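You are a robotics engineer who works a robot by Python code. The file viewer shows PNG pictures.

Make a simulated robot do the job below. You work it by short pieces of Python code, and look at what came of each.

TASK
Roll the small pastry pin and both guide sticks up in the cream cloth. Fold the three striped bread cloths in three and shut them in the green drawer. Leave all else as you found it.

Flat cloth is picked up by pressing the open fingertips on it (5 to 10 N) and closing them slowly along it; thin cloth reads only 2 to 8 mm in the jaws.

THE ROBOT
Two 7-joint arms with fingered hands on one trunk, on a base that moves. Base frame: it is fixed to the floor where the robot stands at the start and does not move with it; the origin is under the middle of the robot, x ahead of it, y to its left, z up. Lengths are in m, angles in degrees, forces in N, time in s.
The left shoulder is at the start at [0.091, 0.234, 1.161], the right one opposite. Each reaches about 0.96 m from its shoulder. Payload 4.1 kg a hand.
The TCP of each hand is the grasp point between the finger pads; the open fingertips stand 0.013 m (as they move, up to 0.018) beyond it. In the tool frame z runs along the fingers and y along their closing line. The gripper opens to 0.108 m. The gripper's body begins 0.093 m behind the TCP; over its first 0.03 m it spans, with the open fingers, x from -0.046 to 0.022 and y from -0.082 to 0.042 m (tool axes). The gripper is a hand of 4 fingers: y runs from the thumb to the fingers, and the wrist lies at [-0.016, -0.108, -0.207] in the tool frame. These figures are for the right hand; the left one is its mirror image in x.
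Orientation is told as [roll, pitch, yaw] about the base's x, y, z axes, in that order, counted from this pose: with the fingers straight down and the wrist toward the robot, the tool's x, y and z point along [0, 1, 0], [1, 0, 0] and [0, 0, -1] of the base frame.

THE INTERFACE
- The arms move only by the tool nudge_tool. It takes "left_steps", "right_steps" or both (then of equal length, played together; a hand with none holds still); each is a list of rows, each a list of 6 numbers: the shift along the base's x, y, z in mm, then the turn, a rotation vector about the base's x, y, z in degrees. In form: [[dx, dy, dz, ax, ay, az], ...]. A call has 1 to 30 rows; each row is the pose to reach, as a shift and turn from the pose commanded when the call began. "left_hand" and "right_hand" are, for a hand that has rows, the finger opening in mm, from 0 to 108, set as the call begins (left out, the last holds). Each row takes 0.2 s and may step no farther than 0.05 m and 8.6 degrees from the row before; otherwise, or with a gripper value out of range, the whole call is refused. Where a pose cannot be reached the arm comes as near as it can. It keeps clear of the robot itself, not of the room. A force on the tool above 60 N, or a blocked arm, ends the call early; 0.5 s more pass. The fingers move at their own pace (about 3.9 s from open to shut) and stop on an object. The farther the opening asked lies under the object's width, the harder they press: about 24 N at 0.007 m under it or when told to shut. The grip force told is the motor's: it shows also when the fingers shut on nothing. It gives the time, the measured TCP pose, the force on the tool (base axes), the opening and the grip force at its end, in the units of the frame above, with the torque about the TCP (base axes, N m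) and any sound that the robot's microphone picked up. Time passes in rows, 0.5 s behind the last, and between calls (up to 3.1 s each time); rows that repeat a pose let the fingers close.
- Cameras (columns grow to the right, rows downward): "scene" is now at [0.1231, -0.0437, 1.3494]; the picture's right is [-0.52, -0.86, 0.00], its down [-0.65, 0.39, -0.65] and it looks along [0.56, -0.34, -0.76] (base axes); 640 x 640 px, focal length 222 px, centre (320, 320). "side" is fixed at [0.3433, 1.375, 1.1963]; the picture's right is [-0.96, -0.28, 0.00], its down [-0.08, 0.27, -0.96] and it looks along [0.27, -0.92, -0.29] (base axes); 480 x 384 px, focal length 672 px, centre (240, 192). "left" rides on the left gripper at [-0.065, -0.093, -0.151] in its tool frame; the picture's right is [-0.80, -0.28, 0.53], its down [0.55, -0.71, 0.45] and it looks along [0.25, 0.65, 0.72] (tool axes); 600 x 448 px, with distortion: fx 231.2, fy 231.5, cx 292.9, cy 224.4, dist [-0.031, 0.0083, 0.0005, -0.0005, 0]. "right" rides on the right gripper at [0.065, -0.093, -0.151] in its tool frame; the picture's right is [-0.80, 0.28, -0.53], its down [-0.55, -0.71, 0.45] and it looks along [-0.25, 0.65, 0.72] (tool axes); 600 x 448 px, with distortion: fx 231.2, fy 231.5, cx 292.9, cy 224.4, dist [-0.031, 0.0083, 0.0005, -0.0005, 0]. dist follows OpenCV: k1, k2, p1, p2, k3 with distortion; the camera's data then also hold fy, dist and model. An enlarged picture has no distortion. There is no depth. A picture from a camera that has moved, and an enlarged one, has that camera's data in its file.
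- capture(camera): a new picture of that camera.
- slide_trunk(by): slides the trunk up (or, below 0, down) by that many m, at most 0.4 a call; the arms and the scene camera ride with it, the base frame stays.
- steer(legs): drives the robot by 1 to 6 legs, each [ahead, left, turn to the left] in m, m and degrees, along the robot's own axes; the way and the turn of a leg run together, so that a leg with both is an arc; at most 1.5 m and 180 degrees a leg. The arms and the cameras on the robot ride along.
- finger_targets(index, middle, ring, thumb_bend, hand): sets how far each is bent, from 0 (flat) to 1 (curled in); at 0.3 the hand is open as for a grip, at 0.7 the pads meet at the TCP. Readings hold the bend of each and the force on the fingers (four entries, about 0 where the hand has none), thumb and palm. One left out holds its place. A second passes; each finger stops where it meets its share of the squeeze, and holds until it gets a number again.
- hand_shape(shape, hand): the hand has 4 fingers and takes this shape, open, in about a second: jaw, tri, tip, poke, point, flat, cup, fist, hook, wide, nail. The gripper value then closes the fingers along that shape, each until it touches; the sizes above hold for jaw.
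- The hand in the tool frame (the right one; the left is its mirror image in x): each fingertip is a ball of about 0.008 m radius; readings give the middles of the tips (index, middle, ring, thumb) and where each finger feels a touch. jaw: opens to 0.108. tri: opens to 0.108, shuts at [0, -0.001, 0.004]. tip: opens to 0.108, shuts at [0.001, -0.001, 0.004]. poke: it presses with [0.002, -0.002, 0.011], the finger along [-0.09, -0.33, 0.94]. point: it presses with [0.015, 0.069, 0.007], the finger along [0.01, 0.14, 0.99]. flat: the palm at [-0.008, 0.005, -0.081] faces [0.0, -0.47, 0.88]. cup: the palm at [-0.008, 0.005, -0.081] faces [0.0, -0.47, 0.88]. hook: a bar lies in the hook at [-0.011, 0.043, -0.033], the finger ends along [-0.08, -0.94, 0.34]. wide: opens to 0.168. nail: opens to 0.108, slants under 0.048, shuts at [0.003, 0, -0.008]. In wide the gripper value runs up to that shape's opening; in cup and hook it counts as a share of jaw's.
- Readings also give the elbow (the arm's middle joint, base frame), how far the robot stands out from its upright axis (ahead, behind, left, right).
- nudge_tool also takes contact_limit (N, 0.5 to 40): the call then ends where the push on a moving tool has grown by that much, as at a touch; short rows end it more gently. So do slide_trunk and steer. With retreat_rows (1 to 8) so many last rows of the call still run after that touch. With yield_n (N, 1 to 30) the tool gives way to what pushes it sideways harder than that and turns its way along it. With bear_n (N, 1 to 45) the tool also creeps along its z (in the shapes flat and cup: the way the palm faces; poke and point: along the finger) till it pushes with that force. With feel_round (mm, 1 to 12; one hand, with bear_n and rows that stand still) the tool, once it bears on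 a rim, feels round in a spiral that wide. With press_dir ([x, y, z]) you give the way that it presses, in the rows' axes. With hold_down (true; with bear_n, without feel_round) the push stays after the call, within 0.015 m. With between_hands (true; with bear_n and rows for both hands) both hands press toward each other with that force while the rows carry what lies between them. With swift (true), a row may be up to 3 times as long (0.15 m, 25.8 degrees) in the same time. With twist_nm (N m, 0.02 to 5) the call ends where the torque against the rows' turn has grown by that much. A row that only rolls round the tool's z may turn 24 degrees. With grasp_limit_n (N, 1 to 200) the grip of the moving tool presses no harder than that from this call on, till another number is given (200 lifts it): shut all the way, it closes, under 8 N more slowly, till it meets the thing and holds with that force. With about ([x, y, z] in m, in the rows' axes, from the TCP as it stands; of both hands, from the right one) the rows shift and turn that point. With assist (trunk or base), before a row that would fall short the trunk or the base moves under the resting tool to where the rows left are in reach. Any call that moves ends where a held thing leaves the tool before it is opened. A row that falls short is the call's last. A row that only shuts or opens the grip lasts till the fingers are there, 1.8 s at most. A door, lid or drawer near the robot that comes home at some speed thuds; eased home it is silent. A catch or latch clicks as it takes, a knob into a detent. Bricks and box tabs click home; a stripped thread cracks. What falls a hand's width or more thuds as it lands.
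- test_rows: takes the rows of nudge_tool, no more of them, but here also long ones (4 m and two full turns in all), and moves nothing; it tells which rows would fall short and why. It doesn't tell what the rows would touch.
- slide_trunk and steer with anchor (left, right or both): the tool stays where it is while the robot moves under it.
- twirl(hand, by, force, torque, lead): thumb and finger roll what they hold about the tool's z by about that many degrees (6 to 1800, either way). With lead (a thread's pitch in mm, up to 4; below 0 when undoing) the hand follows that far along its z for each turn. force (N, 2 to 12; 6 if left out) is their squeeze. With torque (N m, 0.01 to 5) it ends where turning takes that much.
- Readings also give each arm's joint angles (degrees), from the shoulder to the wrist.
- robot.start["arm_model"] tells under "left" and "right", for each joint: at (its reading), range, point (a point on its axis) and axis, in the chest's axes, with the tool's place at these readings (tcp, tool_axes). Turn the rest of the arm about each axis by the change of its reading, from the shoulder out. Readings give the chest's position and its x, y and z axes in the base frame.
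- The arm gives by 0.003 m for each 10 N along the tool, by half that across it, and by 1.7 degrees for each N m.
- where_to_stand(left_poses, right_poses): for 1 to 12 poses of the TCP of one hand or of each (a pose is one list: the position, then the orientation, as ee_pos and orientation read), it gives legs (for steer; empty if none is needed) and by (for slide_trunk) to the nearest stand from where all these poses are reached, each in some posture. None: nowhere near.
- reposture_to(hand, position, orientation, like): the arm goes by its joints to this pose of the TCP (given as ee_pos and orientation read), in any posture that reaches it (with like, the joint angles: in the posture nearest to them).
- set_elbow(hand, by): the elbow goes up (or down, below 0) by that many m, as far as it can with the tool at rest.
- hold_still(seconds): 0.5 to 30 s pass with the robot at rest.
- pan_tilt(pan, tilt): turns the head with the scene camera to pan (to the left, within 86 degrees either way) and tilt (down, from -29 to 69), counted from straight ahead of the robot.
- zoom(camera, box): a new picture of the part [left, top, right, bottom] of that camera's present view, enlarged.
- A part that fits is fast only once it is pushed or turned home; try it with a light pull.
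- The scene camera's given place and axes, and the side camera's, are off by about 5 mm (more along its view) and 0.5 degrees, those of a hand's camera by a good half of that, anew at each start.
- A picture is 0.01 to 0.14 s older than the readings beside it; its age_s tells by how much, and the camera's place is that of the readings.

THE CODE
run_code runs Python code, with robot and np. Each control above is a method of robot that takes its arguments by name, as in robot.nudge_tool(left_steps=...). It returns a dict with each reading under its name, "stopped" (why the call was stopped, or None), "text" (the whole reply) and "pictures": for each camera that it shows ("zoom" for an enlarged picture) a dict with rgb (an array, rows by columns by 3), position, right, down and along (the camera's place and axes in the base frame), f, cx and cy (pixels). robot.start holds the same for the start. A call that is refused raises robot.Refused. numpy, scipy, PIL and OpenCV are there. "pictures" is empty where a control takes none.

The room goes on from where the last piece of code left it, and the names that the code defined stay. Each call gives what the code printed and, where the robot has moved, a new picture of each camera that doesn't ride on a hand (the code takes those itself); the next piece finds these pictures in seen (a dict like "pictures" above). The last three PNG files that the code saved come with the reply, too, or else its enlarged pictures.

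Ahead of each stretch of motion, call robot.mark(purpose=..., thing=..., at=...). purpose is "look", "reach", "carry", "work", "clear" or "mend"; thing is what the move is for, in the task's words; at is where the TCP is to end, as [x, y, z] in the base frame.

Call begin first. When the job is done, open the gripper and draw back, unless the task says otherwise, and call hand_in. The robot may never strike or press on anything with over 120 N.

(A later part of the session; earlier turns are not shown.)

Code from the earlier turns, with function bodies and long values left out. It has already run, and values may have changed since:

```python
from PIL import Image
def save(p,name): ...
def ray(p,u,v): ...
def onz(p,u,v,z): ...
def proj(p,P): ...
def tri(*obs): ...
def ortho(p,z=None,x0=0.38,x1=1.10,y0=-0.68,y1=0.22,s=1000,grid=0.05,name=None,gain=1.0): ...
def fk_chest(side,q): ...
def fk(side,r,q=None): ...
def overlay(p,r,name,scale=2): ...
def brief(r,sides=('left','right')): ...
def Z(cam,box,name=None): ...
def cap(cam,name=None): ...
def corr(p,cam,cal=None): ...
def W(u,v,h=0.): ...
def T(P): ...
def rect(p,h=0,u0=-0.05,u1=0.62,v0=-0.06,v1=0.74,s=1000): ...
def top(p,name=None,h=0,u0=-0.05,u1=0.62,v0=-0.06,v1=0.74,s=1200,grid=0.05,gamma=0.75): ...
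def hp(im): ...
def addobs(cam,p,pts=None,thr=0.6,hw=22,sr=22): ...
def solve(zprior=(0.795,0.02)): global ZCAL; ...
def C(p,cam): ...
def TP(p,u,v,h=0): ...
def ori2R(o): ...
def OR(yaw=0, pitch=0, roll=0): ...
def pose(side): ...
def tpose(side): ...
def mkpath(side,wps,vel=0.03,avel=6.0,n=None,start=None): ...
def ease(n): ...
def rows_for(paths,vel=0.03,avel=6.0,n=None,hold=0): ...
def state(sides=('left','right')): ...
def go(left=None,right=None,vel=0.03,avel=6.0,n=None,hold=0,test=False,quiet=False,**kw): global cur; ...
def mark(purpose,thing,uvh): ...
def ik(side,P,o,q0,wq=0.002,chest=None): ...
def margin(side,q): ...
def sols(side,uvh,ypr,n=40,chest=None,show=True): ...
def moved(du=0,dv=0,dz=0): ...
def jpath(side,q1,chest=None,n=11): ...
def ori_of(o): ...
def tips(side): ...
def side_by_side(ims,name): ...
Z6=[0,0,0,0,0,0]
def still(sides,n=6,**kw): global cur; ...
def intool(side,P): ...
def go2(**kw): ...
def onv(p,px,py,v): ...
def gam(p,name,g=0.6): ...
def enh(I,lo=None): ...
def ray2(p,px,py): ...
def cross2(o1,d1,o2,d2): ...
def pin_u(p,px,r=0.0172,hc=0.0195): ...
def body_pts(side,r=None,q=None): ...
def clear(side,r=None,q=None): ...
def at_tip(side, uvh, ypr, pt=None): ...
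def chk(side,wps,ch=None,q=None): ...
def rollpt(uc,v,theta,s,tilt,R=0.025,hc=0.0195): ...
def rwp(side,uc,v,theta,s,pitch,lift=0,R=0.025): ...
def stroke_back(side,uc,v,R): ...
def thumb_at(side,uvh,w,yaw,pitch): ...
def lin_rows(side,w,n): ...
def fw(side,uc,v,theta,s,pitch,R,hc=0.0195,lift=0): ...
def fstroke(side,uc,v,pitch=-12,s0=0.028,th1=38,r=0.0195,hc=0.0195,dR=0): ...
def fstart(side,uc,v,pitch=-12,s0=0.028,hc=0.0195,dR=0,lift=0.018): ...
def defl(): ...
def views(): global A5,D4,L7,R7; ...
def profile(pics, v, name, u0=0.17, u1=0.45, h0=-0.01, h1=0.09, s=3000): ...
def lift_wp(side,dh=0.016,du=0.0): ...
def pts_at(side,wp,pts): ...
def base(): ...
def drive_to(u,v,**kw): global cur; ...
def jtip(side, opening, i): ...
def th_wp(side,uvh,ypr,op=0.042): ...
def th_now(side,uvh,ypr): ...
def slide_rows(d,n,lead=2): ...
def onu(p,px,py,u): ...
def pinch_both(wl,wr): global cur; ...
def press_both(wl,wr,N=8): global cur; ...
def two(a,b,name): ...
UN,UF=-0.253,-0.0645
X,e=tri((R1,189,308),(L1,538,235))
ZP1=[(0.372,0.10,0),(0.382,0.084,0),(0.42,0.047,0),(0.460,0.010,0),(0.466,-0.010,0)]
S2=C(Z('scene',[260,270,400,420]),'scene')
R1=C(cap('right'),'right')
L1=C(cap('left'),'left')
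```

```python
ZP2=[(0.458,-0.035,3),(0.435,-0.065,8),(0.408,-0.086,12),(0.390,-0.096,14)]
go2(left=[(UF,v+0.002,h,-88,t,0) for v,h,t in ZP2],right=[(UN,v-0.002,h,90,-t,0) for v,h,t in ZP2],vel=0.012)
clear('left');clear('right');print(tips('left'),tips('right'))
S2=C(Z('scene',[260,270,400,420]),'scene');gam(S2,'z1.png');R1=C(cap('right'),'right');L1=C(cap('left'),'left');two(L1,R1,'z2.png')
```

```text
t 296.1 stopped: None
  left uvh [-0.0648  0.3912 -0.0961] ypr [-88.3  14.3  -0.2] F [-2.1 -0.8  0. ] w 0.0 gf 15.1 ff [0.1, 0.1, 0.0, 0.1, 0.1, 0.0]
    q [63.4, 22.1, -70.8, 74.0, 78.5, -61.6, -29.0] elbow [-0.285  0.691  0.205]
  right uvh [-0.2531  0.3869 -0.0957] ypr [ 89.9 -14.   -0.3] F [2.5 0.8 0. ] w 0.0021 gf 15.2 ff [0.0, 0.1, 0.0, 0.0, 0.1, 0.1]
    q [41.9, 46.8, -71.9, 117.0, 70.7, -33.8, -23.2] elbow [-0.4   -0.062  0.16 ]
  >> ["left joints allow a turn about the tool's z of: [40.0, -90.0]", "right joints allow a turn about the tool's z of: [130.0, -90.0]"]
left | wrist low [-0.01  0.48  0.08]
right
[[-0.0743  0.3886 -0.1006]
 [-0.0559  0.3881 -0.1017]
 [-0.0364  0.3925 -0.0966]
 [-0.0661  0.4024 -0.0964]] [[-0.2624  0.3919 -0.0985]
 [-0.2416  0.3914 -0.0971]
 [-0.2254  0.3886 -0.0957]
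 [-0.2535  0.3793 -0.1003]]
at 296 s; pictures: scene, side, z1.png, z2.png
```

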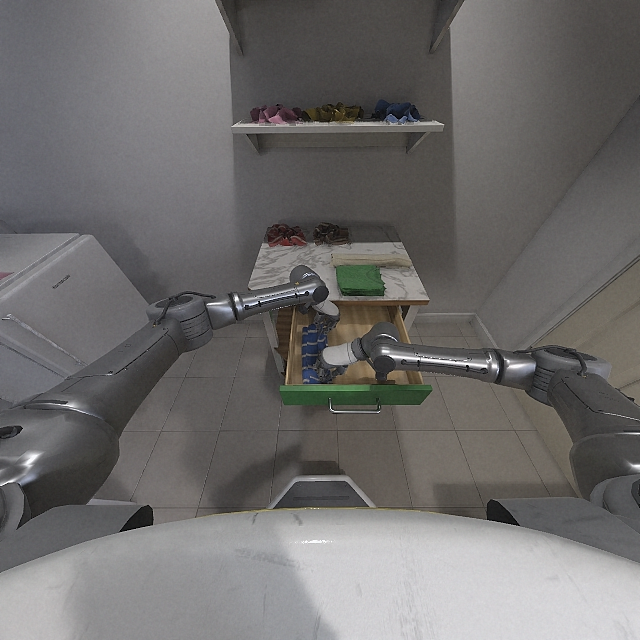

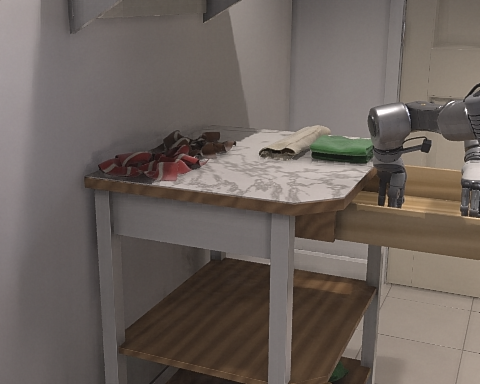

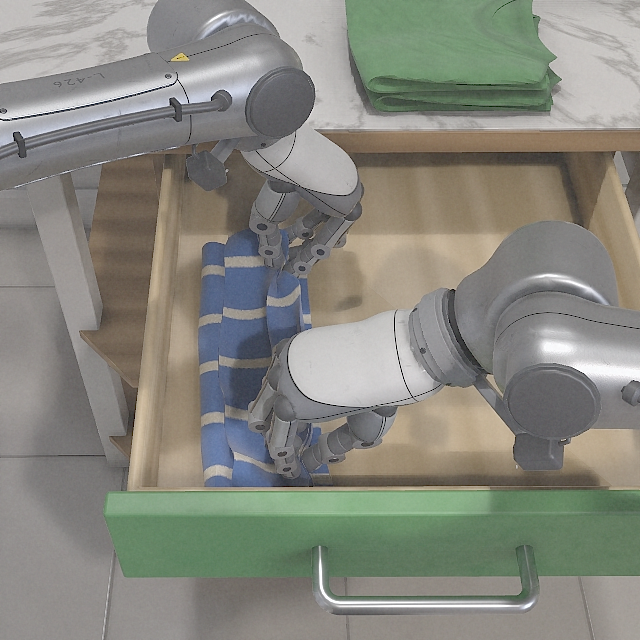

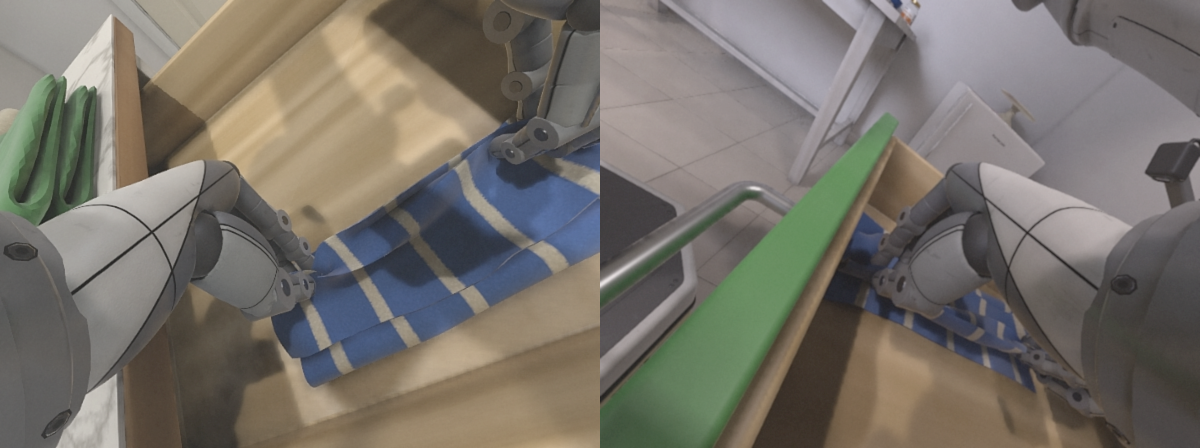

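```python
mark('clear','the folded blue striped cloth',(UN,0.39,0.0))
cur=robot.nudge_tool(left_steps=[Z6],right_steps=[Z6],left_hand=42,right_hand=42);state()
go2(left=[(UF-0.002,0.395,-0.06,-88,10,0),(UF-0.004,0.42,0.0,-80,2,0)],right=[(UN,0.385,-0.06,90,-10,0),(UN+0.01,0.36,0.0,84,-4,0)],vel=0.02)
S2=C(Z('scene',[260,270,400,420]),'scene');gam(S2,'z1.png');R1=C(cap('right'),'right');L1=C(cap('left'),'left');two(L1,R1,'z2.png')
```

```text
t 298.0 stopped: None
  left uvh [-0.0645  0.3925 -0.0962] ypr [-88.2  14.2  -0.2] F [-1.  -0.7  0.1] w 0.0401 gf 0.0 ff [0.0, 0.0, 0.1, 0.1, 0.0, 0.0]
    q [63.3, 22.2, -70.7, 74.1, 78.5, -61.5, -29.0] elbow [-0.285  0.692  0.205]
  right uvh [-0.2538  0.3879 -0.0953] ypr [ 89.9 -13.9  -0.3] F [ 0.4 -0.9 -1.3] w 0.0433 gf 0.0 ff [0.0, 0.1, 0.1, 0.1, 0.0, 0.0]
    q [41.9, 46.6, -71.9, 117.2, 70.3, -34.0, -22.8] elbow [-0.4   -0.062  0.159]
t 299.9 stopped: None
  left uvh [-6.870e-02  4.199e-01 -4.000e-04] ypr [-79.9   2.   -0.2] F [ 0.3 -1.5 -1. ] w 0.0401 gf 0.1 ff [0.1, 0.0, 0.0, 0.1, 0.0, 0.0]
    q [61.2, 35.9, -62.4, 92.9, 80.2, -57.7, -18.0] elbow [-0.3    0.782  0.227]
  right uvh [-2.429e-01  3.605e-01 -3.000e-04] ypr [84.  -4.3  0. ] F [-0.1 -0.7 -2.7] w 0.0433 gf 0.0 ff [0.1, 0.0, 0.1, 0.0, 0.1, 0.0]
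    q [49.5, 52.2, -67.3, 128.5, 65.1, -48.6, -1.7] elbow [-0.378 -0.079  0.215]
  >> ["left joints allow a turn about the tool's z of: [90.0, -110.0]", "right joints allow a turn about the tool's z of: [100.0, -130.0]"]
at 300 s; pictures: scene, side, z1.png, z2.png
```

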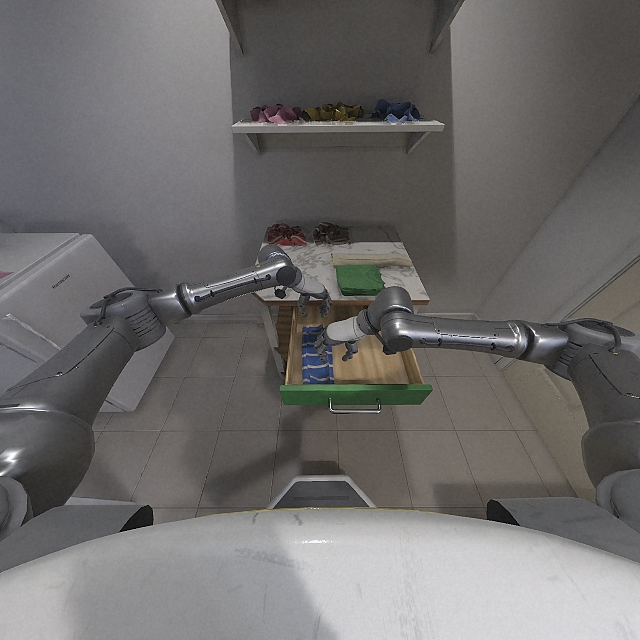

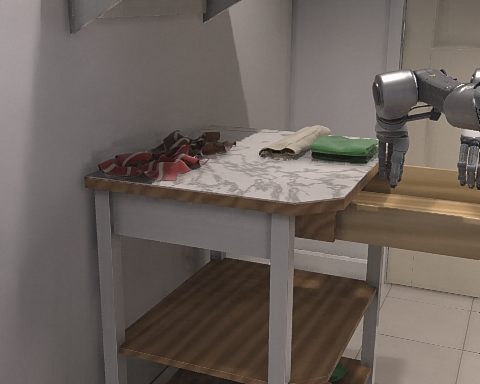

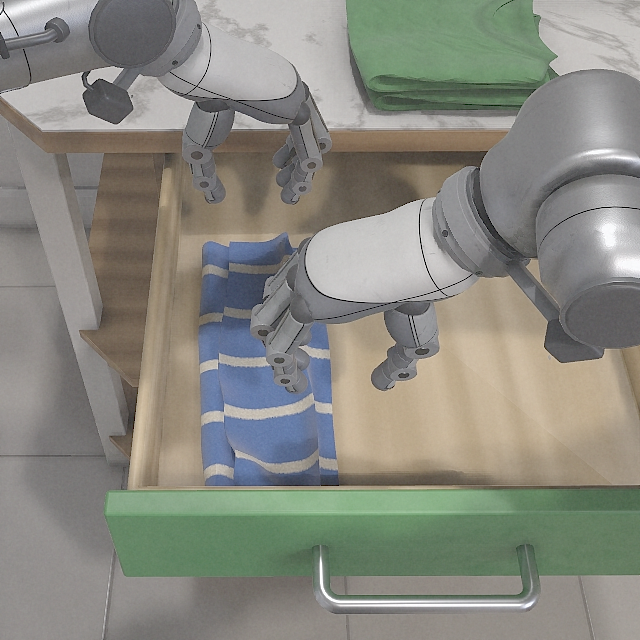

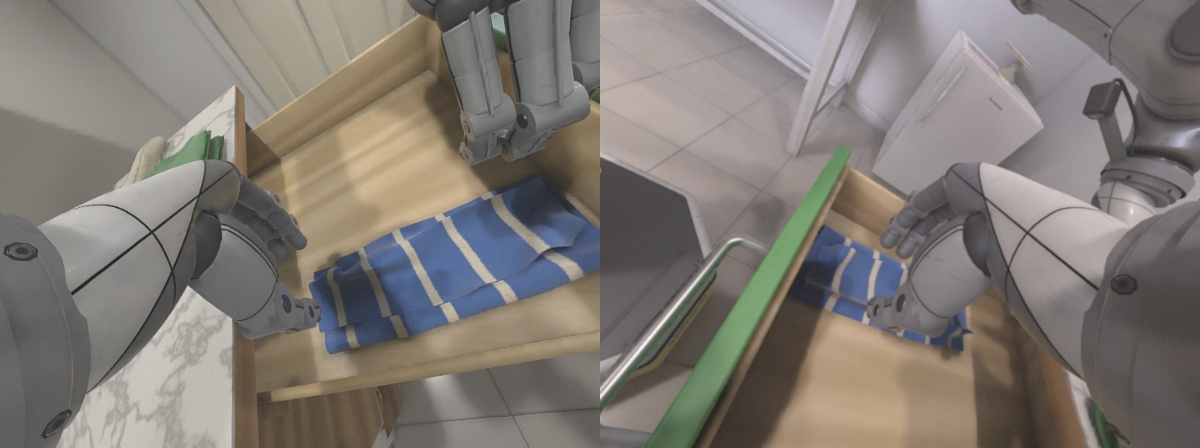

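```python
La=C(Z('left',[290,150,600,381]),'left');Ra=C(Z('right',[170,200,390,364]),'right');two(La,Ra,'z1.png')
Sa=C(Z('scene',[290,315,350,390]),'scene');gam(Sa,'z3.png')
ims=[top(p,None,h=-0.108,u0=-0.32,u1=0.0,v0=0.32,v1=0.52,s=2200,grid=0.02) for p in(Sa,La,Ra)]
I=Image.new('RGB',(ims[0].size[0]*3,ims[0].size[1]))
for i,a in enumerate(ims): I.paste(a,(i*a.size[0],0))
I.save('z2.png')
```

```text
at 300 s; pictures: z1.png, z3.png, z2.png
```

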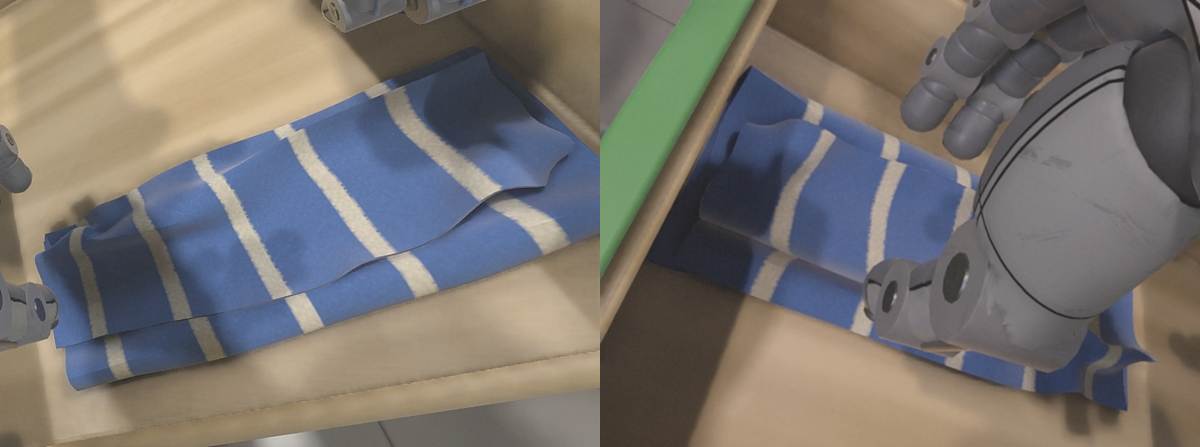

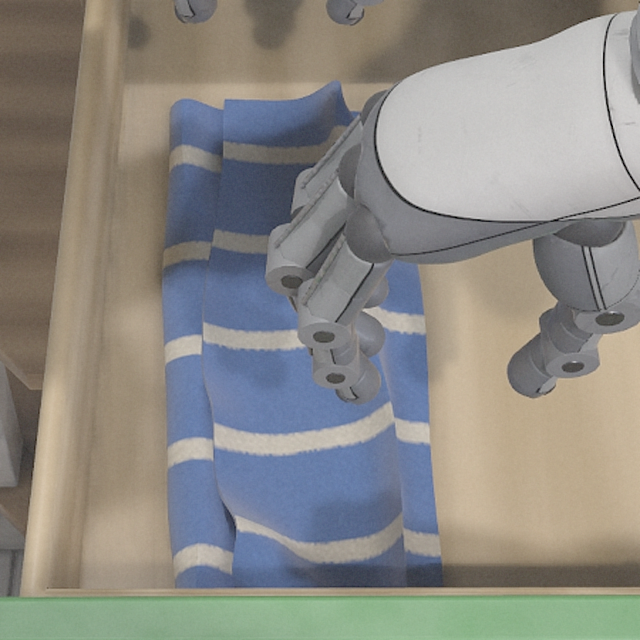

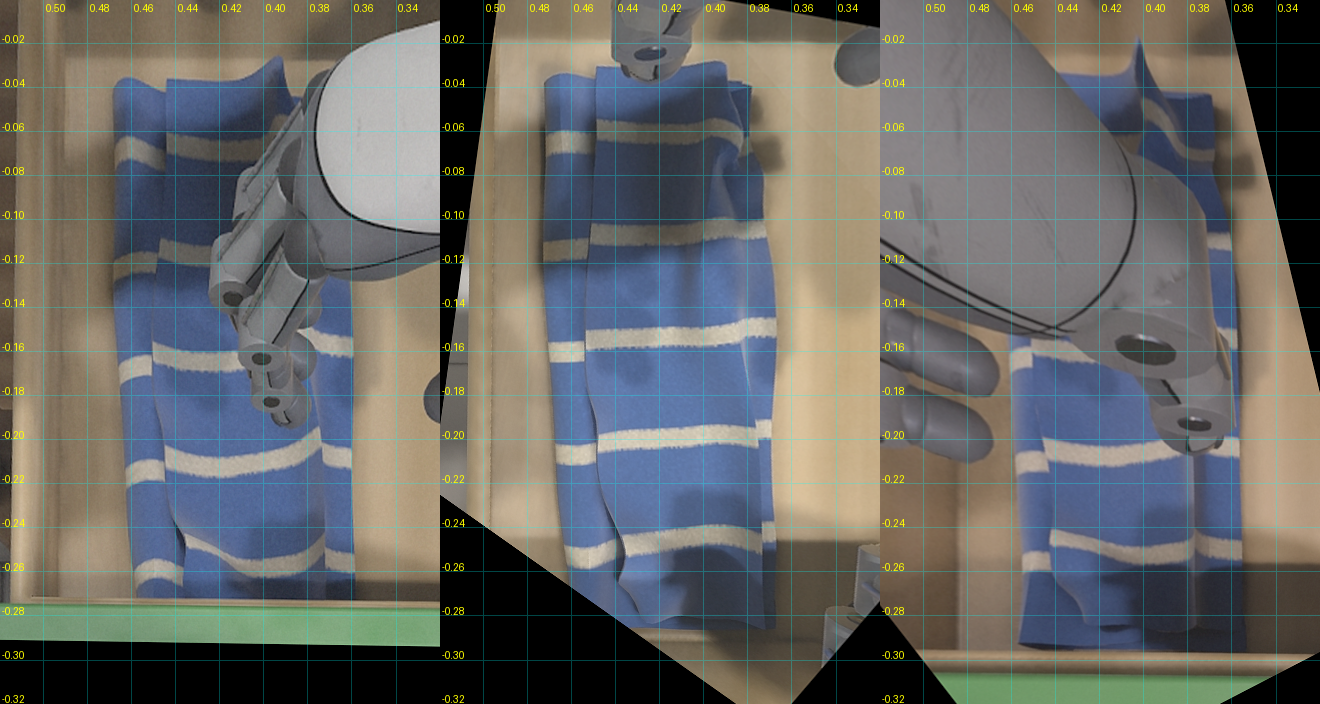

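```python
bu,bv,_=base();du,dv=-0.52-bu,0.575-bv
wl=[(-0.06,0.43,0.07,-65,-5,0),(0.03,0.445,0.115,-40,-18,0),(0.32-du,0.62-dv,0.11,-20,-28,0)]
wr=[(-0.20,0.345,0.06,68,-8,0),(-0.05,0.315,0.115,40,-20,0),(0.32-du,0.47-dv,0.11,20,-28,0)]
chk('left',wl);chk('right',wr)
mark('reach','the red striped cloth',(0.32,0.47,0.11))
go2(left=wl,right=wr,vel=0.035,avel=7)
drive_to(-0.52,0.575)
L1=C(Z('left',[230,150,480,337]),'left');R1=C(Z('right',[120,150,370,337]),'right');two(L1,R1,'z2.png');S1=C(Z('scene',[290,225,380,295]),'scene');gam(S1,'z1.png');D1=C(Z('side',[90,125,240,200]),'side');gam(D1,'z3.png')
```

```text
[-6.0e-02  4.3e-01  7.0e-02 -6.5e+01 -5.0e+00  0.0e+00] err 0.00 [ 59.  41. -56. 103.  70. -56.   3.] m 41.0 elb [-0.31  0.82  0.23] left
[ 3.00e-02  4.45e-01  1.15e-01 -4.00e+01 -1.80e+01  0.00e+00] err 0.00 [ 53.  35. -47.  98.  43. -53.  25.] m 46.0 elb [-0.32  0.8   0.19] left | wrist low [-0.02  0.59  0.26]
[  0.115   0.449   0.11  -20.    -28.      0.   ] err 0.00 [ 51.  23. -42.  82.  14. -49.  41.] m 46.0 elb [-0.32  0.72  0.14] left | wrist low [-0.01  0.53  0.23] | cam low [-0.02  0.45  0.19]
[-2.00e-01  3.45e-01  6.00e-02  6.80e+01 -8.00e+00  0.00e+00] err 0.00 [ 48.  55. -59. 130.  58. -50.  15.] m 14.0 elb [-0.39 -0.09  0.22] right
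[ -0.05    0.315   0.115  40.    -20.      0.   ] err 0.00 [ 45.  48. -47. 116.  39. -51.  33.] m 28.0 elb [-0.38 -0.06  0.19] right
[  0.115   0.299   0.11   20.    -28.      0.   ] err 0.00 [ 50.  32. -44.  85.  20. -45.  41.] m 55.0 elb [-0.33  0.03  0.16] right | wrist low [-0.02  0.2   0.22] | fore low [-0.    0.18  0.24] | cam low [-0.02  0.3   0.19]
t 303.0 stopped: None
  left uvh [0.1157 0.4487 0.1104] ypr [-20.3 -28.    0.3] F [-1.7 -0.9  0.5] w 0.0401 gf 0.0 ff [0.0, 0.0, 0.0, 0.0, 0.1, 0.0]
    q [52.1, 25.3, -45.2, 83.2, 13.8, -48.0, 44.5] elbow [-0.32   0.737  0.156]
  right uvh [0.1158 0.298  0.11  ] ypr [ 20.2 -27.9   0.2] F [-1.7 -1.9 -1. ] w 0.0433 gf 0.1 ff [0.0, 0.0, 0.0, 0.0, 0.0, 0.1]
    q [50.2, 32.5, -44.5, 86.2, 19.8, -44.7, 42.0] elbow [-0.334  0.026  0.164]
  >> ["left joints allow a turn about the tool's z of: [40.0, -130.0]", "right joints allow a turn about the tool's z of: [140.0, -30.0]"]
leg [np.float64(0.2047), np.float64(0.1714), 0] base (np.float64(-0.5159), np.float64(0.578), -0.1) stopped None
t 305.3 stopped: None
  left uvh [0.3209 0.6181 0.1098] ypr [-20.4 -28.    0.4] F [-1.  -0.7 -0.6] w 0.0401 gf 0.0 ff [0.1, 0.0, 0.1, 0.1, 0.0, 0.0]
    q [52.1, 25.3, -45.3, 83.1, 13.8, -47.9, 44.5] elbow [-0.114  0.905  0.156]
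  right uvh [0.3207 0.468  0.1092] ypr [ 20.3 -27.9   0.1] F [-1.  -1.8 -3.7] w 0.0433 gf 0.1 ff [0.0, 0.0, 0.0, 0.1, 0.1, 0.0]
    q [50.2, 32.4, -44.5, 86.1, 19.6, -44.6, 42.0] elbow [-0.13   0.196  0.164]
at 305 s; pictures: scene, side, z2.png, z1.png, z3.png
```

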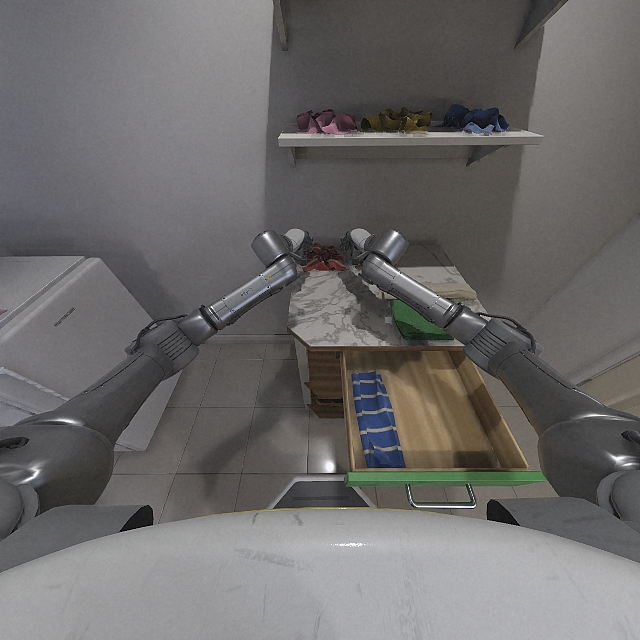

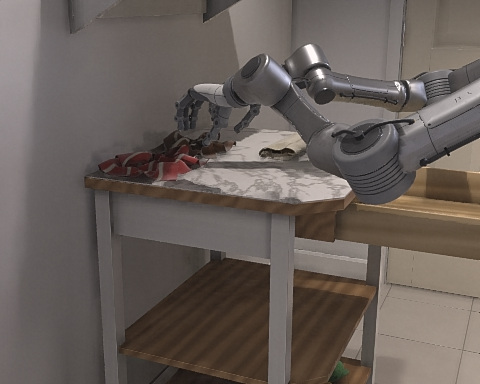

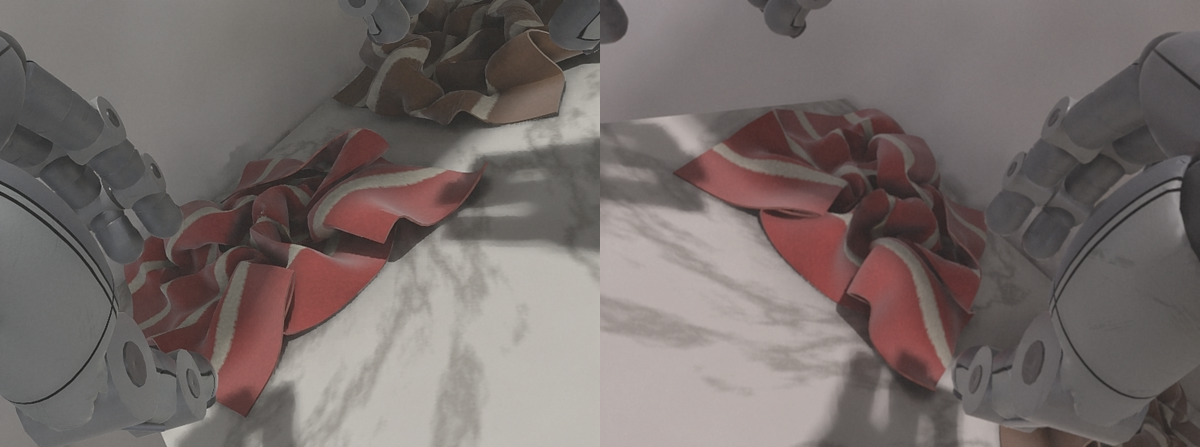

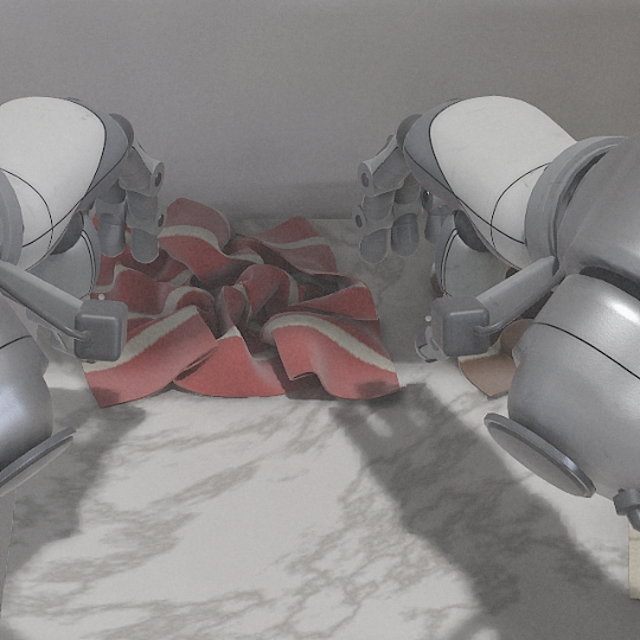

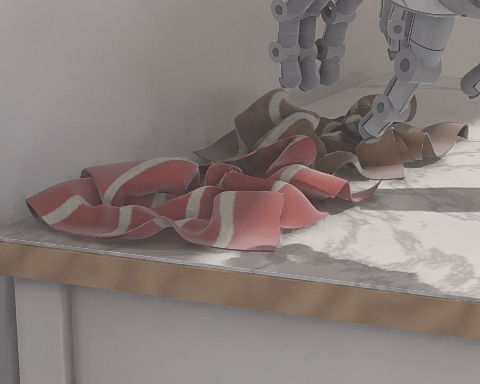

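```python
X,e=tri((S1,101,407),(L1,246,416),(R1,72,173),(D1,277,249));FLr=T(X);print('FL',FLr,e)
X,e=tri((S1,399,389),(L1,486,163),(R1,334,391),(D1,382,180));FRr=T(X);print('FR',FRr,e)
ims=[top(p,None,h=0.008,u0=0.32,u1=0.58,v0=0.40,v1=0.70,s=2000,grid=0.02) for p in(S1,L1,R1)]
I=Image.new('RGB',(ims[0].size[0]*3,ims[0].size[1]))
for i,a in enumerate(ims): I.paste(a,(i*a.size[0],0))
I.save('z2.png')
for pt in(-28,-20):
    chk('right',[th_now('right',(0.375,0.472,0.01),(20,pt,0)),th_now('right',(0.25,0.43,0.01),(20,pt,0))]);chk('left',[th_now('left',(0.375,0.622,0.01),(-20,pt,0)),th_now('left',(0.25,0.64,0.01),(-20,pt,0))])
```

```text
FL [0.36664856 0.63093506 0.0065    ] [0.0037, 0.0023, 0.0018, 0.0044]
FR [0.3656221  0.46099284 0.0179    ] [0.0042, 0.0021, 0.0028, 0.0039]
[ 3.98e-01  4.83e-01  2.70e-02  2.00e+01 -2.80e+01  0.00e+00] err 0.00 [ 57.  20. -48.  53.  22. -24.  36.] m 43.0 elb [-0.1   0.28  0.17] right | wrist low [0.21 0.42 0.09] | fore low [0.01 0.32 0.09] | elbow low [-0.02  0.23  0.19] | cam low [0.22 0.51 0.09]
[ 2.73e-01  4.41e-01  2.70e-02  2.00e+01 -2.80e+01  0.00e+00] err 0.00 [ 38.  32. -42.  90.  11. -40.  42.] m 54.0 elb [-0.18  0.18  0.11] right | wrist low [0.08 0.37 0.09] | fore low [-0.02  0.26  0.08] | cam low [0.11 0.43 0.09]
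[ 3.98e-01  6.12e-01  2.70e-02 -2.00e+01 -2.80e+01  0.00e+00] err 0.00 [ 58.  14. -48.  48.  16. -25.  40.] m 37.0 elb [-0.09  0.82  0.17] left | wrist low [0.18 0.65 0.06] | fore low [0.18 0.65 0.07] | cam low [0.22 0.59 0.09]
[ 2.73e-01  6.30e-01  2.70e-02 -2.00e+01 -2.80e+01  0.00e+00] err 0.00 [ 41.  24. -45.  86.   4. -44.  46.] m 47.0 elb [-0.16  0.92  0.09] left | wrist low [0.07 0.67 0.05] | fore low [0.06 0.67 0.06] | cam low [0.11 0.64 0.09]
[  0.4     0.484   0.023  20.    -20.      0.   ] err 0.01 [ 62.  20. -51.  48.  36. -31.  27.] m 43.0 elb [-0.08  0.3   0.2 ] right | wrist low [0.22 0.44 0.11] | fore low [0.03 0.33 0.12] | elbow low [-0.02  0.3   0.18] | cam low [0.23 0.51 0.11]
[  0.275   0.442   0.023  20.    -20.      0.   ] err 0.00 [ 43.  33. -45.  89.  21. -47.  39.] m 55.0 elb [-0.16  0.18  0.13] right | wrist low [0.1  0.38 0.11] | fore low [0.01 0.27 0.1 ] | cam low [0.12 0.43 0.11]
[  0.4     0.611   0.024 -20.    -20.      0.   ] err 0.01 [ 64.  13. -51.  43.  31. -31.  31.] m 36.0 elb [-0.07  0.81  0.2 ] left | wrist low [0.2  0.62 0.09] | fore low [0.2  0.63 0.1 ] | cam low [0.23 0.58 0.11]
[  0.275   0.629   0.024 -20.    -20.      0.   ] err 0.00 [ 45.  24. -46.  85.  14. -51.  42.] m 47.0 elb [-0.14  0.91  0.12] left | wrist low [0.07 0.66 0.08] | fore low [0.03 0.69 0.09] | cam low [0.12 0.64 0.11]
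at 305 s; pictures: z2.png
```

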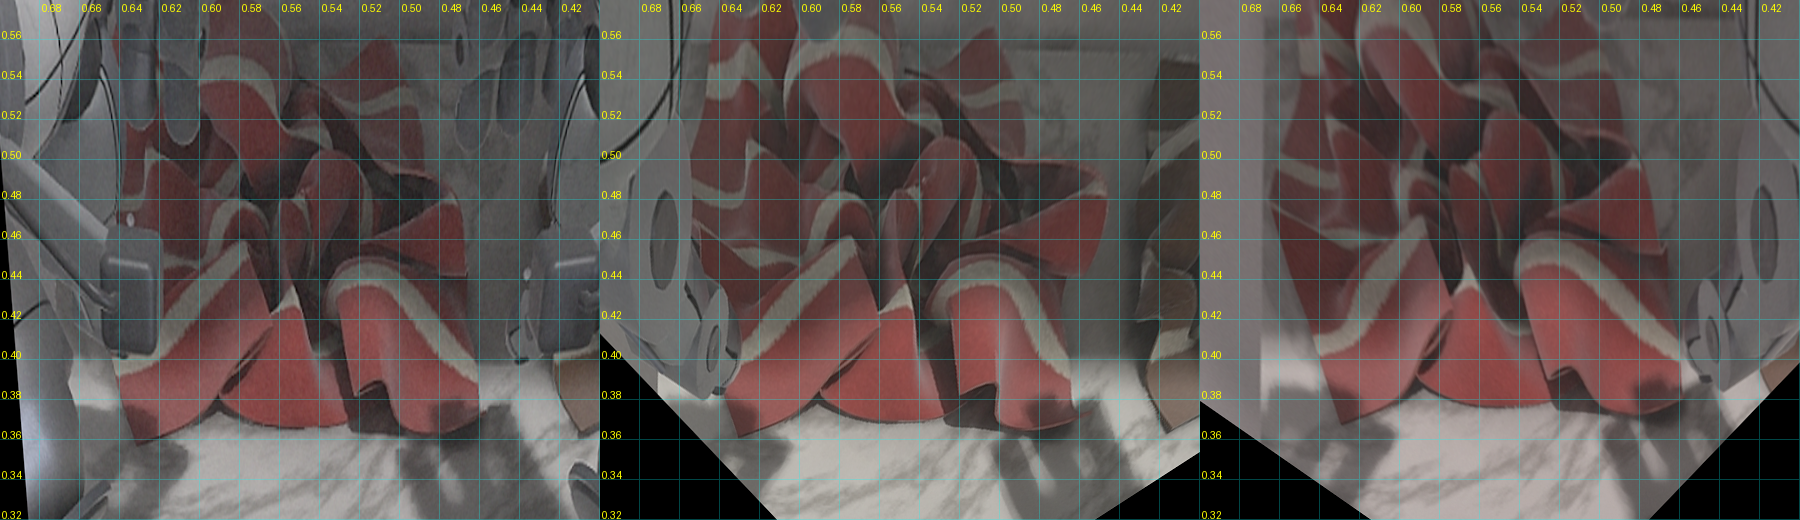

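```python
wl=[th_now('left',(0.372,0.622,0.05),(-20,-26,0)),th_now('left',(0.381,0.622,0.0125),(-20,-26,0))]
wr=[th_now('right',(0.372,0.476,0.05),(20,-26,0)),th_now('right',(0.380,0.477,0.0125),(20,-26,0))]
mark('reach','front corners of the red striped cloth',wr[-1])
go2(left=wl,right=wr,vel=0.02)
print(tips('left'),tips('right'));clear('right');clear('left')
L1=C(Z('left',[250,220,450,370]),'left');R1=C(Z('right',[150,220,350,370]),'right');two(L1,R1,'z2.png');D1=C(Z('side',[90,125,240,200]),'side');gam(D1,'z3.png')
```

```text
t 307.4 stopped: None
  left uvh [0.4042 0.6104 0.0293] ypr [-20.1 -26.3  -0.1] F [ 0.2 -0.7  0.1] w 0.0401 gf 0.1 ff [0.0, 0.0, 0.0, 0.0, 0.0, 0.1]
    q [60.1, 14.1, -47.6, 46.9, 20.2, -26.7, 36.7] elbow [-0.088  0.818  0.18 ]
  right uvh [0.4031 0.4873 0.0289] ypr [ 20.1 -26.2  -0.1] F [-2.2 -1.4  1.3] w 0.0433 gf 0.0 ff [0.1, 0.1, 0.1, 0.1, 0.0, 0.1]
    q [58.3, 19.7, -48.3, 51.6, 25.5, -26.5, 33.1] elbow [-0.093  0.29   0.178]
  >> ["left joints allow a turn about the tool's z of: [10.0, -60.0]", "right joints allow a turn about the tool's z of: [60.0, -10.0]"]
[[0.4271 0.5925 0.0388]
 [0.4334 0.6108 0.0375]
 [0.4377 0.6275 0.042 ]
 [0.381  0.621  0.0127]] [[0.426  0.5048 0.0382]
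 [0.4322 0.4886 0.0378]
 [0.4375 0.471  0.0412]
 [0.3809 0.477  0.0129]]
right | wrist low [0.21 0.43 0.1 ] | fore low [0.02 0.33 0.1 ] | elbow low [-0.02  0.28  0.19] | cam low [0.22 0.51 0.1 ]
left | wrist low [0.18 0.65 0.07] | fore low [0.19 0.64 0.08] | cam low [0.24 0.62 0.1 ]
at 307 s; pictures: scene, side, z2.png, z3.png
```

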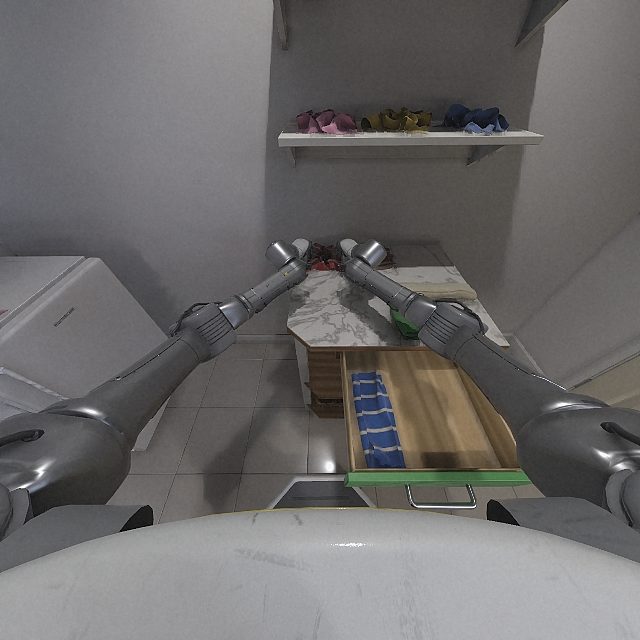

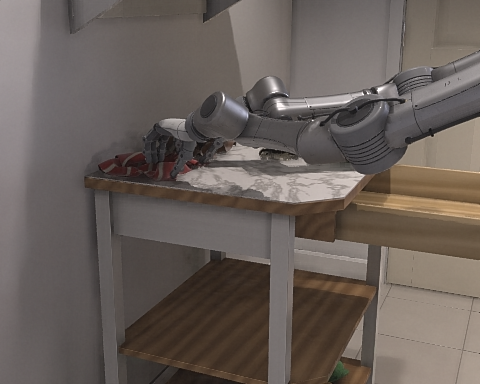

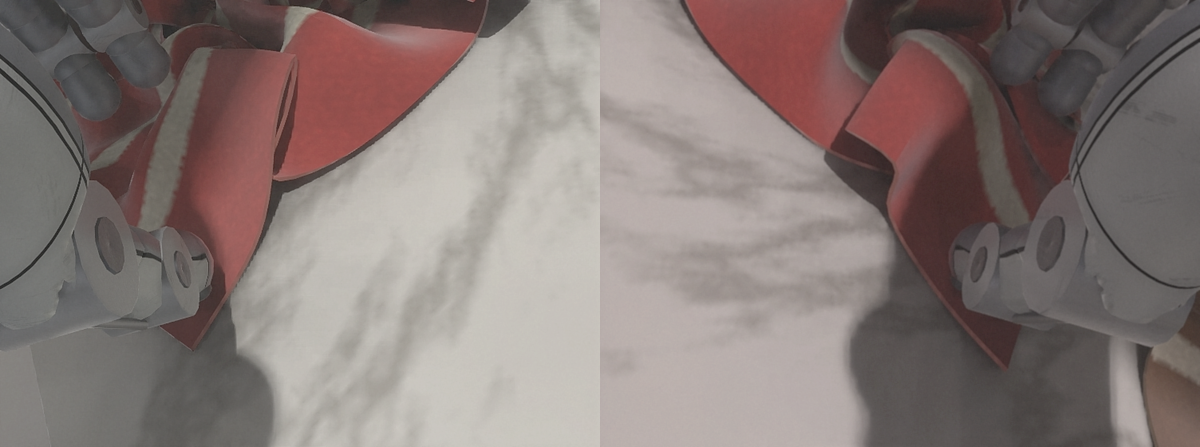

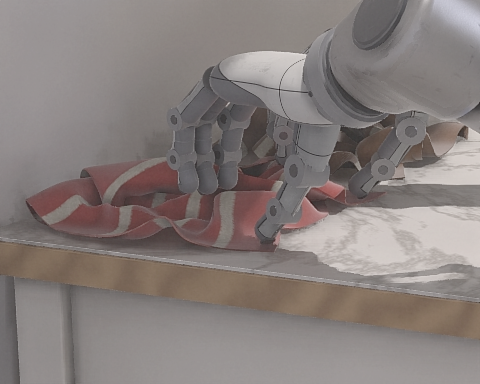

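```python
PL=[th_now('left',(u,v,0.0115),(-20,p,0)) for u,v,p in[(0.33,0.626,-26),(0.26,0.634,-22),(0.15,0.63,-15),(0.04,0.618,-13)]]
PR=[th_now('right',(u,v,0.0115),(20,p,0)) for u,v,p in[(0.33,0.468,-26),(0.26,0.43,-22),(0.15,0.405,-15),(0.04,0.395,-13)]]
chk('left',PL);chk('right',PR)
r=go(left=PL,right=PR,vel=0.02,test=True)
```

```text
[  0.353   0.615   0.028 -20.    -26.      0.   ] err 0.00 [ 52.  18. -46.  64.  13. -36.  41.] m 41.0 elb [-0.11  0.86  0.14] left | wrist low [0.14 0.65 0.07] | fore low [0.1  0.69 0.08] | cam low [0.17 0.59 0.1 ]
[  0.284   0.623   0.026 -20.    -22.      0.   ] err 0.00 [ 46.  23. -46.  83.  12. -49.  43.] m 46.0 elb [-0.14  0.9   0.12] left | wrist low [0.08 0.66 0.08] | fore low [0.05 0.7  0.08] | cam low [0.11 0.6  0.11]
[  0.176   0.618   0.023 -20.    -15.      0.   ] err 0.00 [ 39.  27. -48. 104.  12. -67.  46.] m 40.0 elb [-0.17  0.94  0.09] left | wrist low [-0.01  0.65  0.09] | fore low [-0.01  0.64  0.11] | cam low [0.01 0.59 0.12]
[  0.066   0.606   0.022 -20.    -13.      0.   ] err 0.00 [ 32.  27. -52. 121.   5. -80.  51.] m 23.0 elb [-0.22  0.94  0.06] left | wrist low [0.   0.68 0.21]
[  0.352   0.478   0.027  20.    -26.      0.   ] err 0.00 [ 50.  24. -46.  68.  18. -34.  38.] m 47.0 elb [-0.12  0.25  0.14] right | wrist low [0.16 0.42 0.1 ] | fore low [-0.01  0.3   0.08] | cam low [0.19 0.47 0.1 ]
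[  0.283   0.441   0.026  20.    -22.      0.   ] err 0.00 [ 43.  33. -45.  87.  20. -44.  40.] m 56.0 elb [-0.16  0.18  0.13] right | wrist low [0.1  0.38 0.11] | fore low [0.01 0.26 0.1 ] | cam low [0.12 0.43 0.1 ]
[  0.175   0.416   0.022  20.    -15.      0.   ] err 0.00 [ 35.  42. -45. 109.  21. -58.  44.] m 35.0 elb [-0.21  0.12  0.12] right | wrist low [0.01 0.36 0.12] | fore low [-0.01  0.26  0.13] | cam low [0.02 0.41 0.12]
[  0.065   0.406   0.022  20.    -13.      0.   ] err 0.00 [ 25.  47. -45. 128.  16. -67.  49.] m 16.0 elb [-0.28  0.08  0.11] right | wrist low [-0.01  0.29  0.2 ] | fore low [-0.01  0.32  0.2 ]
19 rows: every row is in reach
left fingertips at the last pose, as now bent (base frame): [[0.594, 0.037, 0.824], [0.601, 0.054, 0.824], [0.609, 0.07, 0.828], [0.547, 0.071, 0.812]]
right fingertips at the last pose, as now bent (base frame): [[0.577, -0.127, 0.824], [0.581, -0.144, 0.824], [0.585, -0.161, 0.828], [0.524, -0.151, 0.812]]
at 307 s; pictures: scene, side
```

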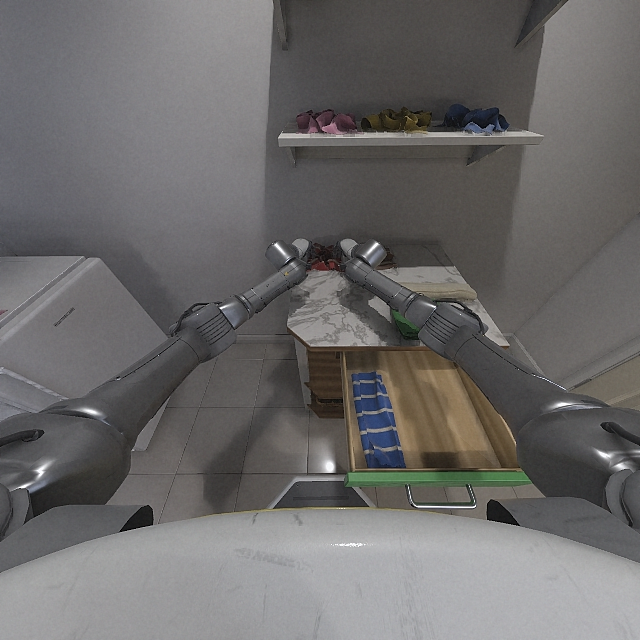

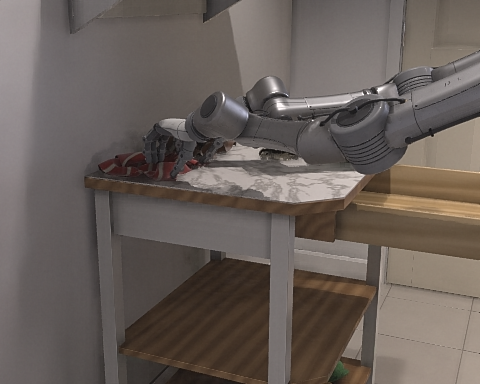

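```python
def drag(PL,PR,vel=0.018,N=4,lead=3):
    global cur
    rows=rows_for({'left':PL,'right':PR},vel,6.0)
    rows={k:[Z6]*lead+v for k,v in rows.items()}
    cur=robot.nudge_tool(**rows,bear_n=N,press_dir=[0,0,-1]);state();print(tips('left')[3],tips('right')[3])
def keep_h(side,P):
    # same thumb height as now, so that only the bearing moves it up or down
    return P
hl,hr=tips('left')[3][2],tips('right')[3][2]
PL=[th_now('left',(u,v,hl),(-20,p,0)) for u,v,p in[(0.33,0.626,-26),(0.26,0.636,-22),(0.14,0.638,-16)]]
PR=[th_now('right',(u,v,hr),(20,p,0)) for u,v,p in[(0.33,0.468,-26),(0.26,0.43,-22),(0.14,0.395,-16)]]
mark('work','draw out the red striped cloth',PR[-1])
drag(PL,PR)
S1=C(Z('scene',[275,240,385,340]),'scene');gam(S1,'z1.png');D1=C(Z('side',[130,120,330,220]),'side');gam(D1,'z3.png');L1=C(cap('left'),'left');R1=C(cap('right'),'right');two(L1,R1,'z2.png')
```

```text
t 311.7 stopped: None
  left uvh [0.165  0.6271 0.0221] ypr [-19.9 -15.8   0.3] F [-1.7 -0.4  2.8] w 0.0435 gf 0.1 ff [0.0, 0.1, 0.0, 0.0, 3.5, 0.0]
    q [35.9, 26.5, -45.6, 106.9, 10.3, -67.9, 44.5] elbow [-0.193  0.937  0.08 ]
  right uvh [0.1642 0.4063 0.024 ] ypr [ 19.8 -16.   -0.1] F [ 2.1 -1.5  3.3] w 0.0426 gf 0.1 ff [0.1, 0.0, 0.1, 0.0, 0.1, 0.1]
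    q [31.9, 42.0, -42.2, 111.7, 19.9, -59.0, 42.7] elbow [-0.23   0.116  0.115]
[0.1392 0.6398 0.0109] [0.1379 0.3961 0.0124]
at 312 s; pictures: scene, side, z1.png, z3.png, z2.png
```

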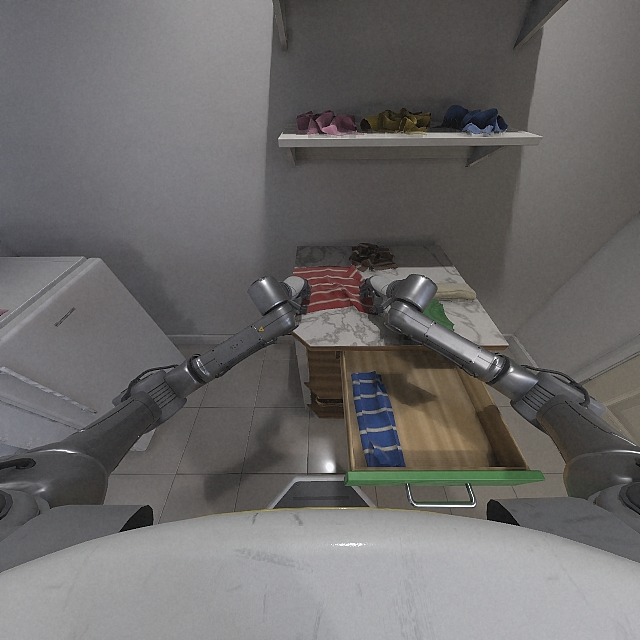

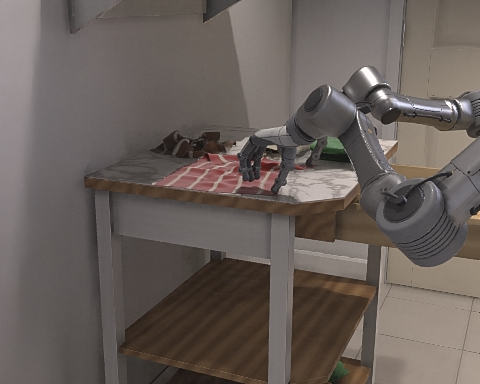

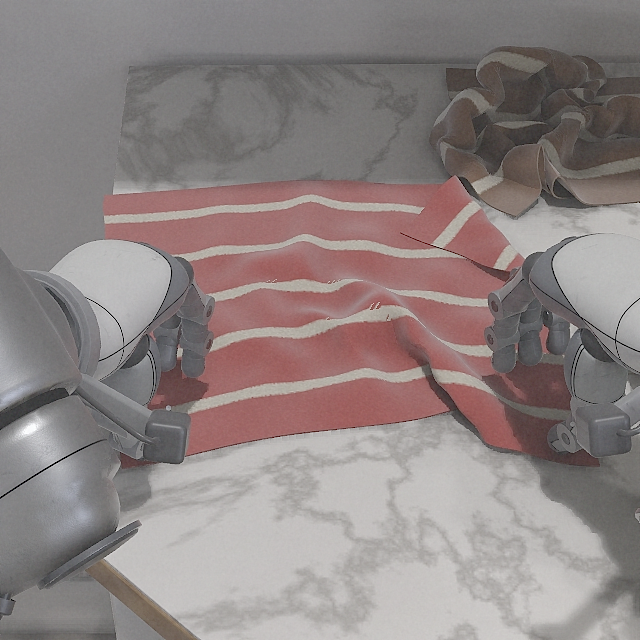

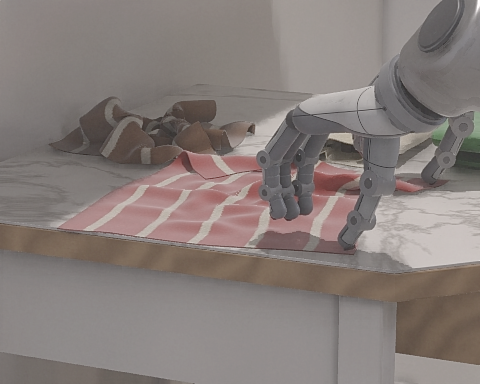

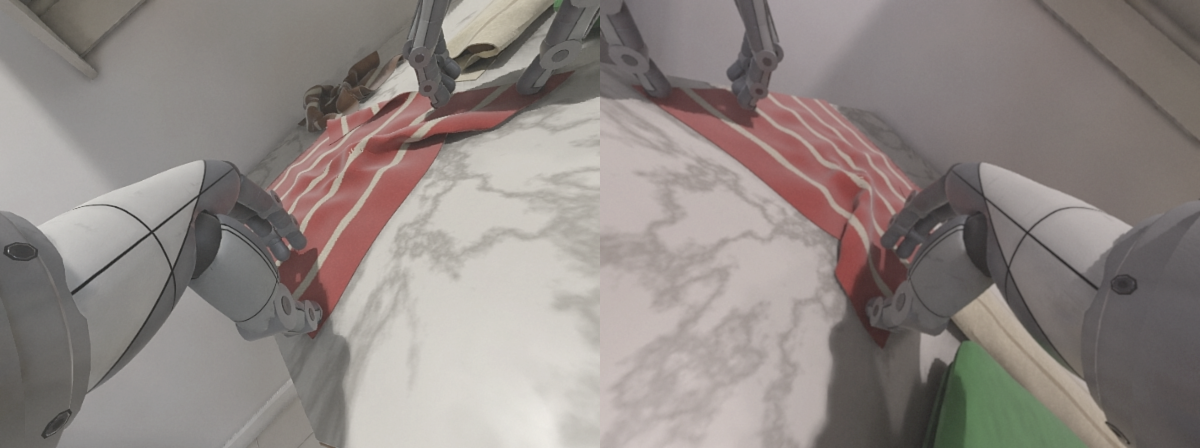

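```python
top(S1,'z1.png',h=0.003,u0=0.08,u1=0.46,v0=0.32,v1=0.72,s=1800,grid=0.02)
print(TP(S1,105,196,0.003),TP(S1,120,467,0.003),TP(L1,312,339,0.003),TP(S1,598,465,0.003),T(tri((S1,105,196),(D1,58,229))[0]))
```

```text
[0.3917 0.6787 0.003 ] [0.1266 0.6523 0.003 ] [0.1267 0.65   0.003 ] [0.1232 0.3752 0.003 ] [0.39570261 0.67915914 0.0049    ]
at 312 s; pictures: z1.png
```

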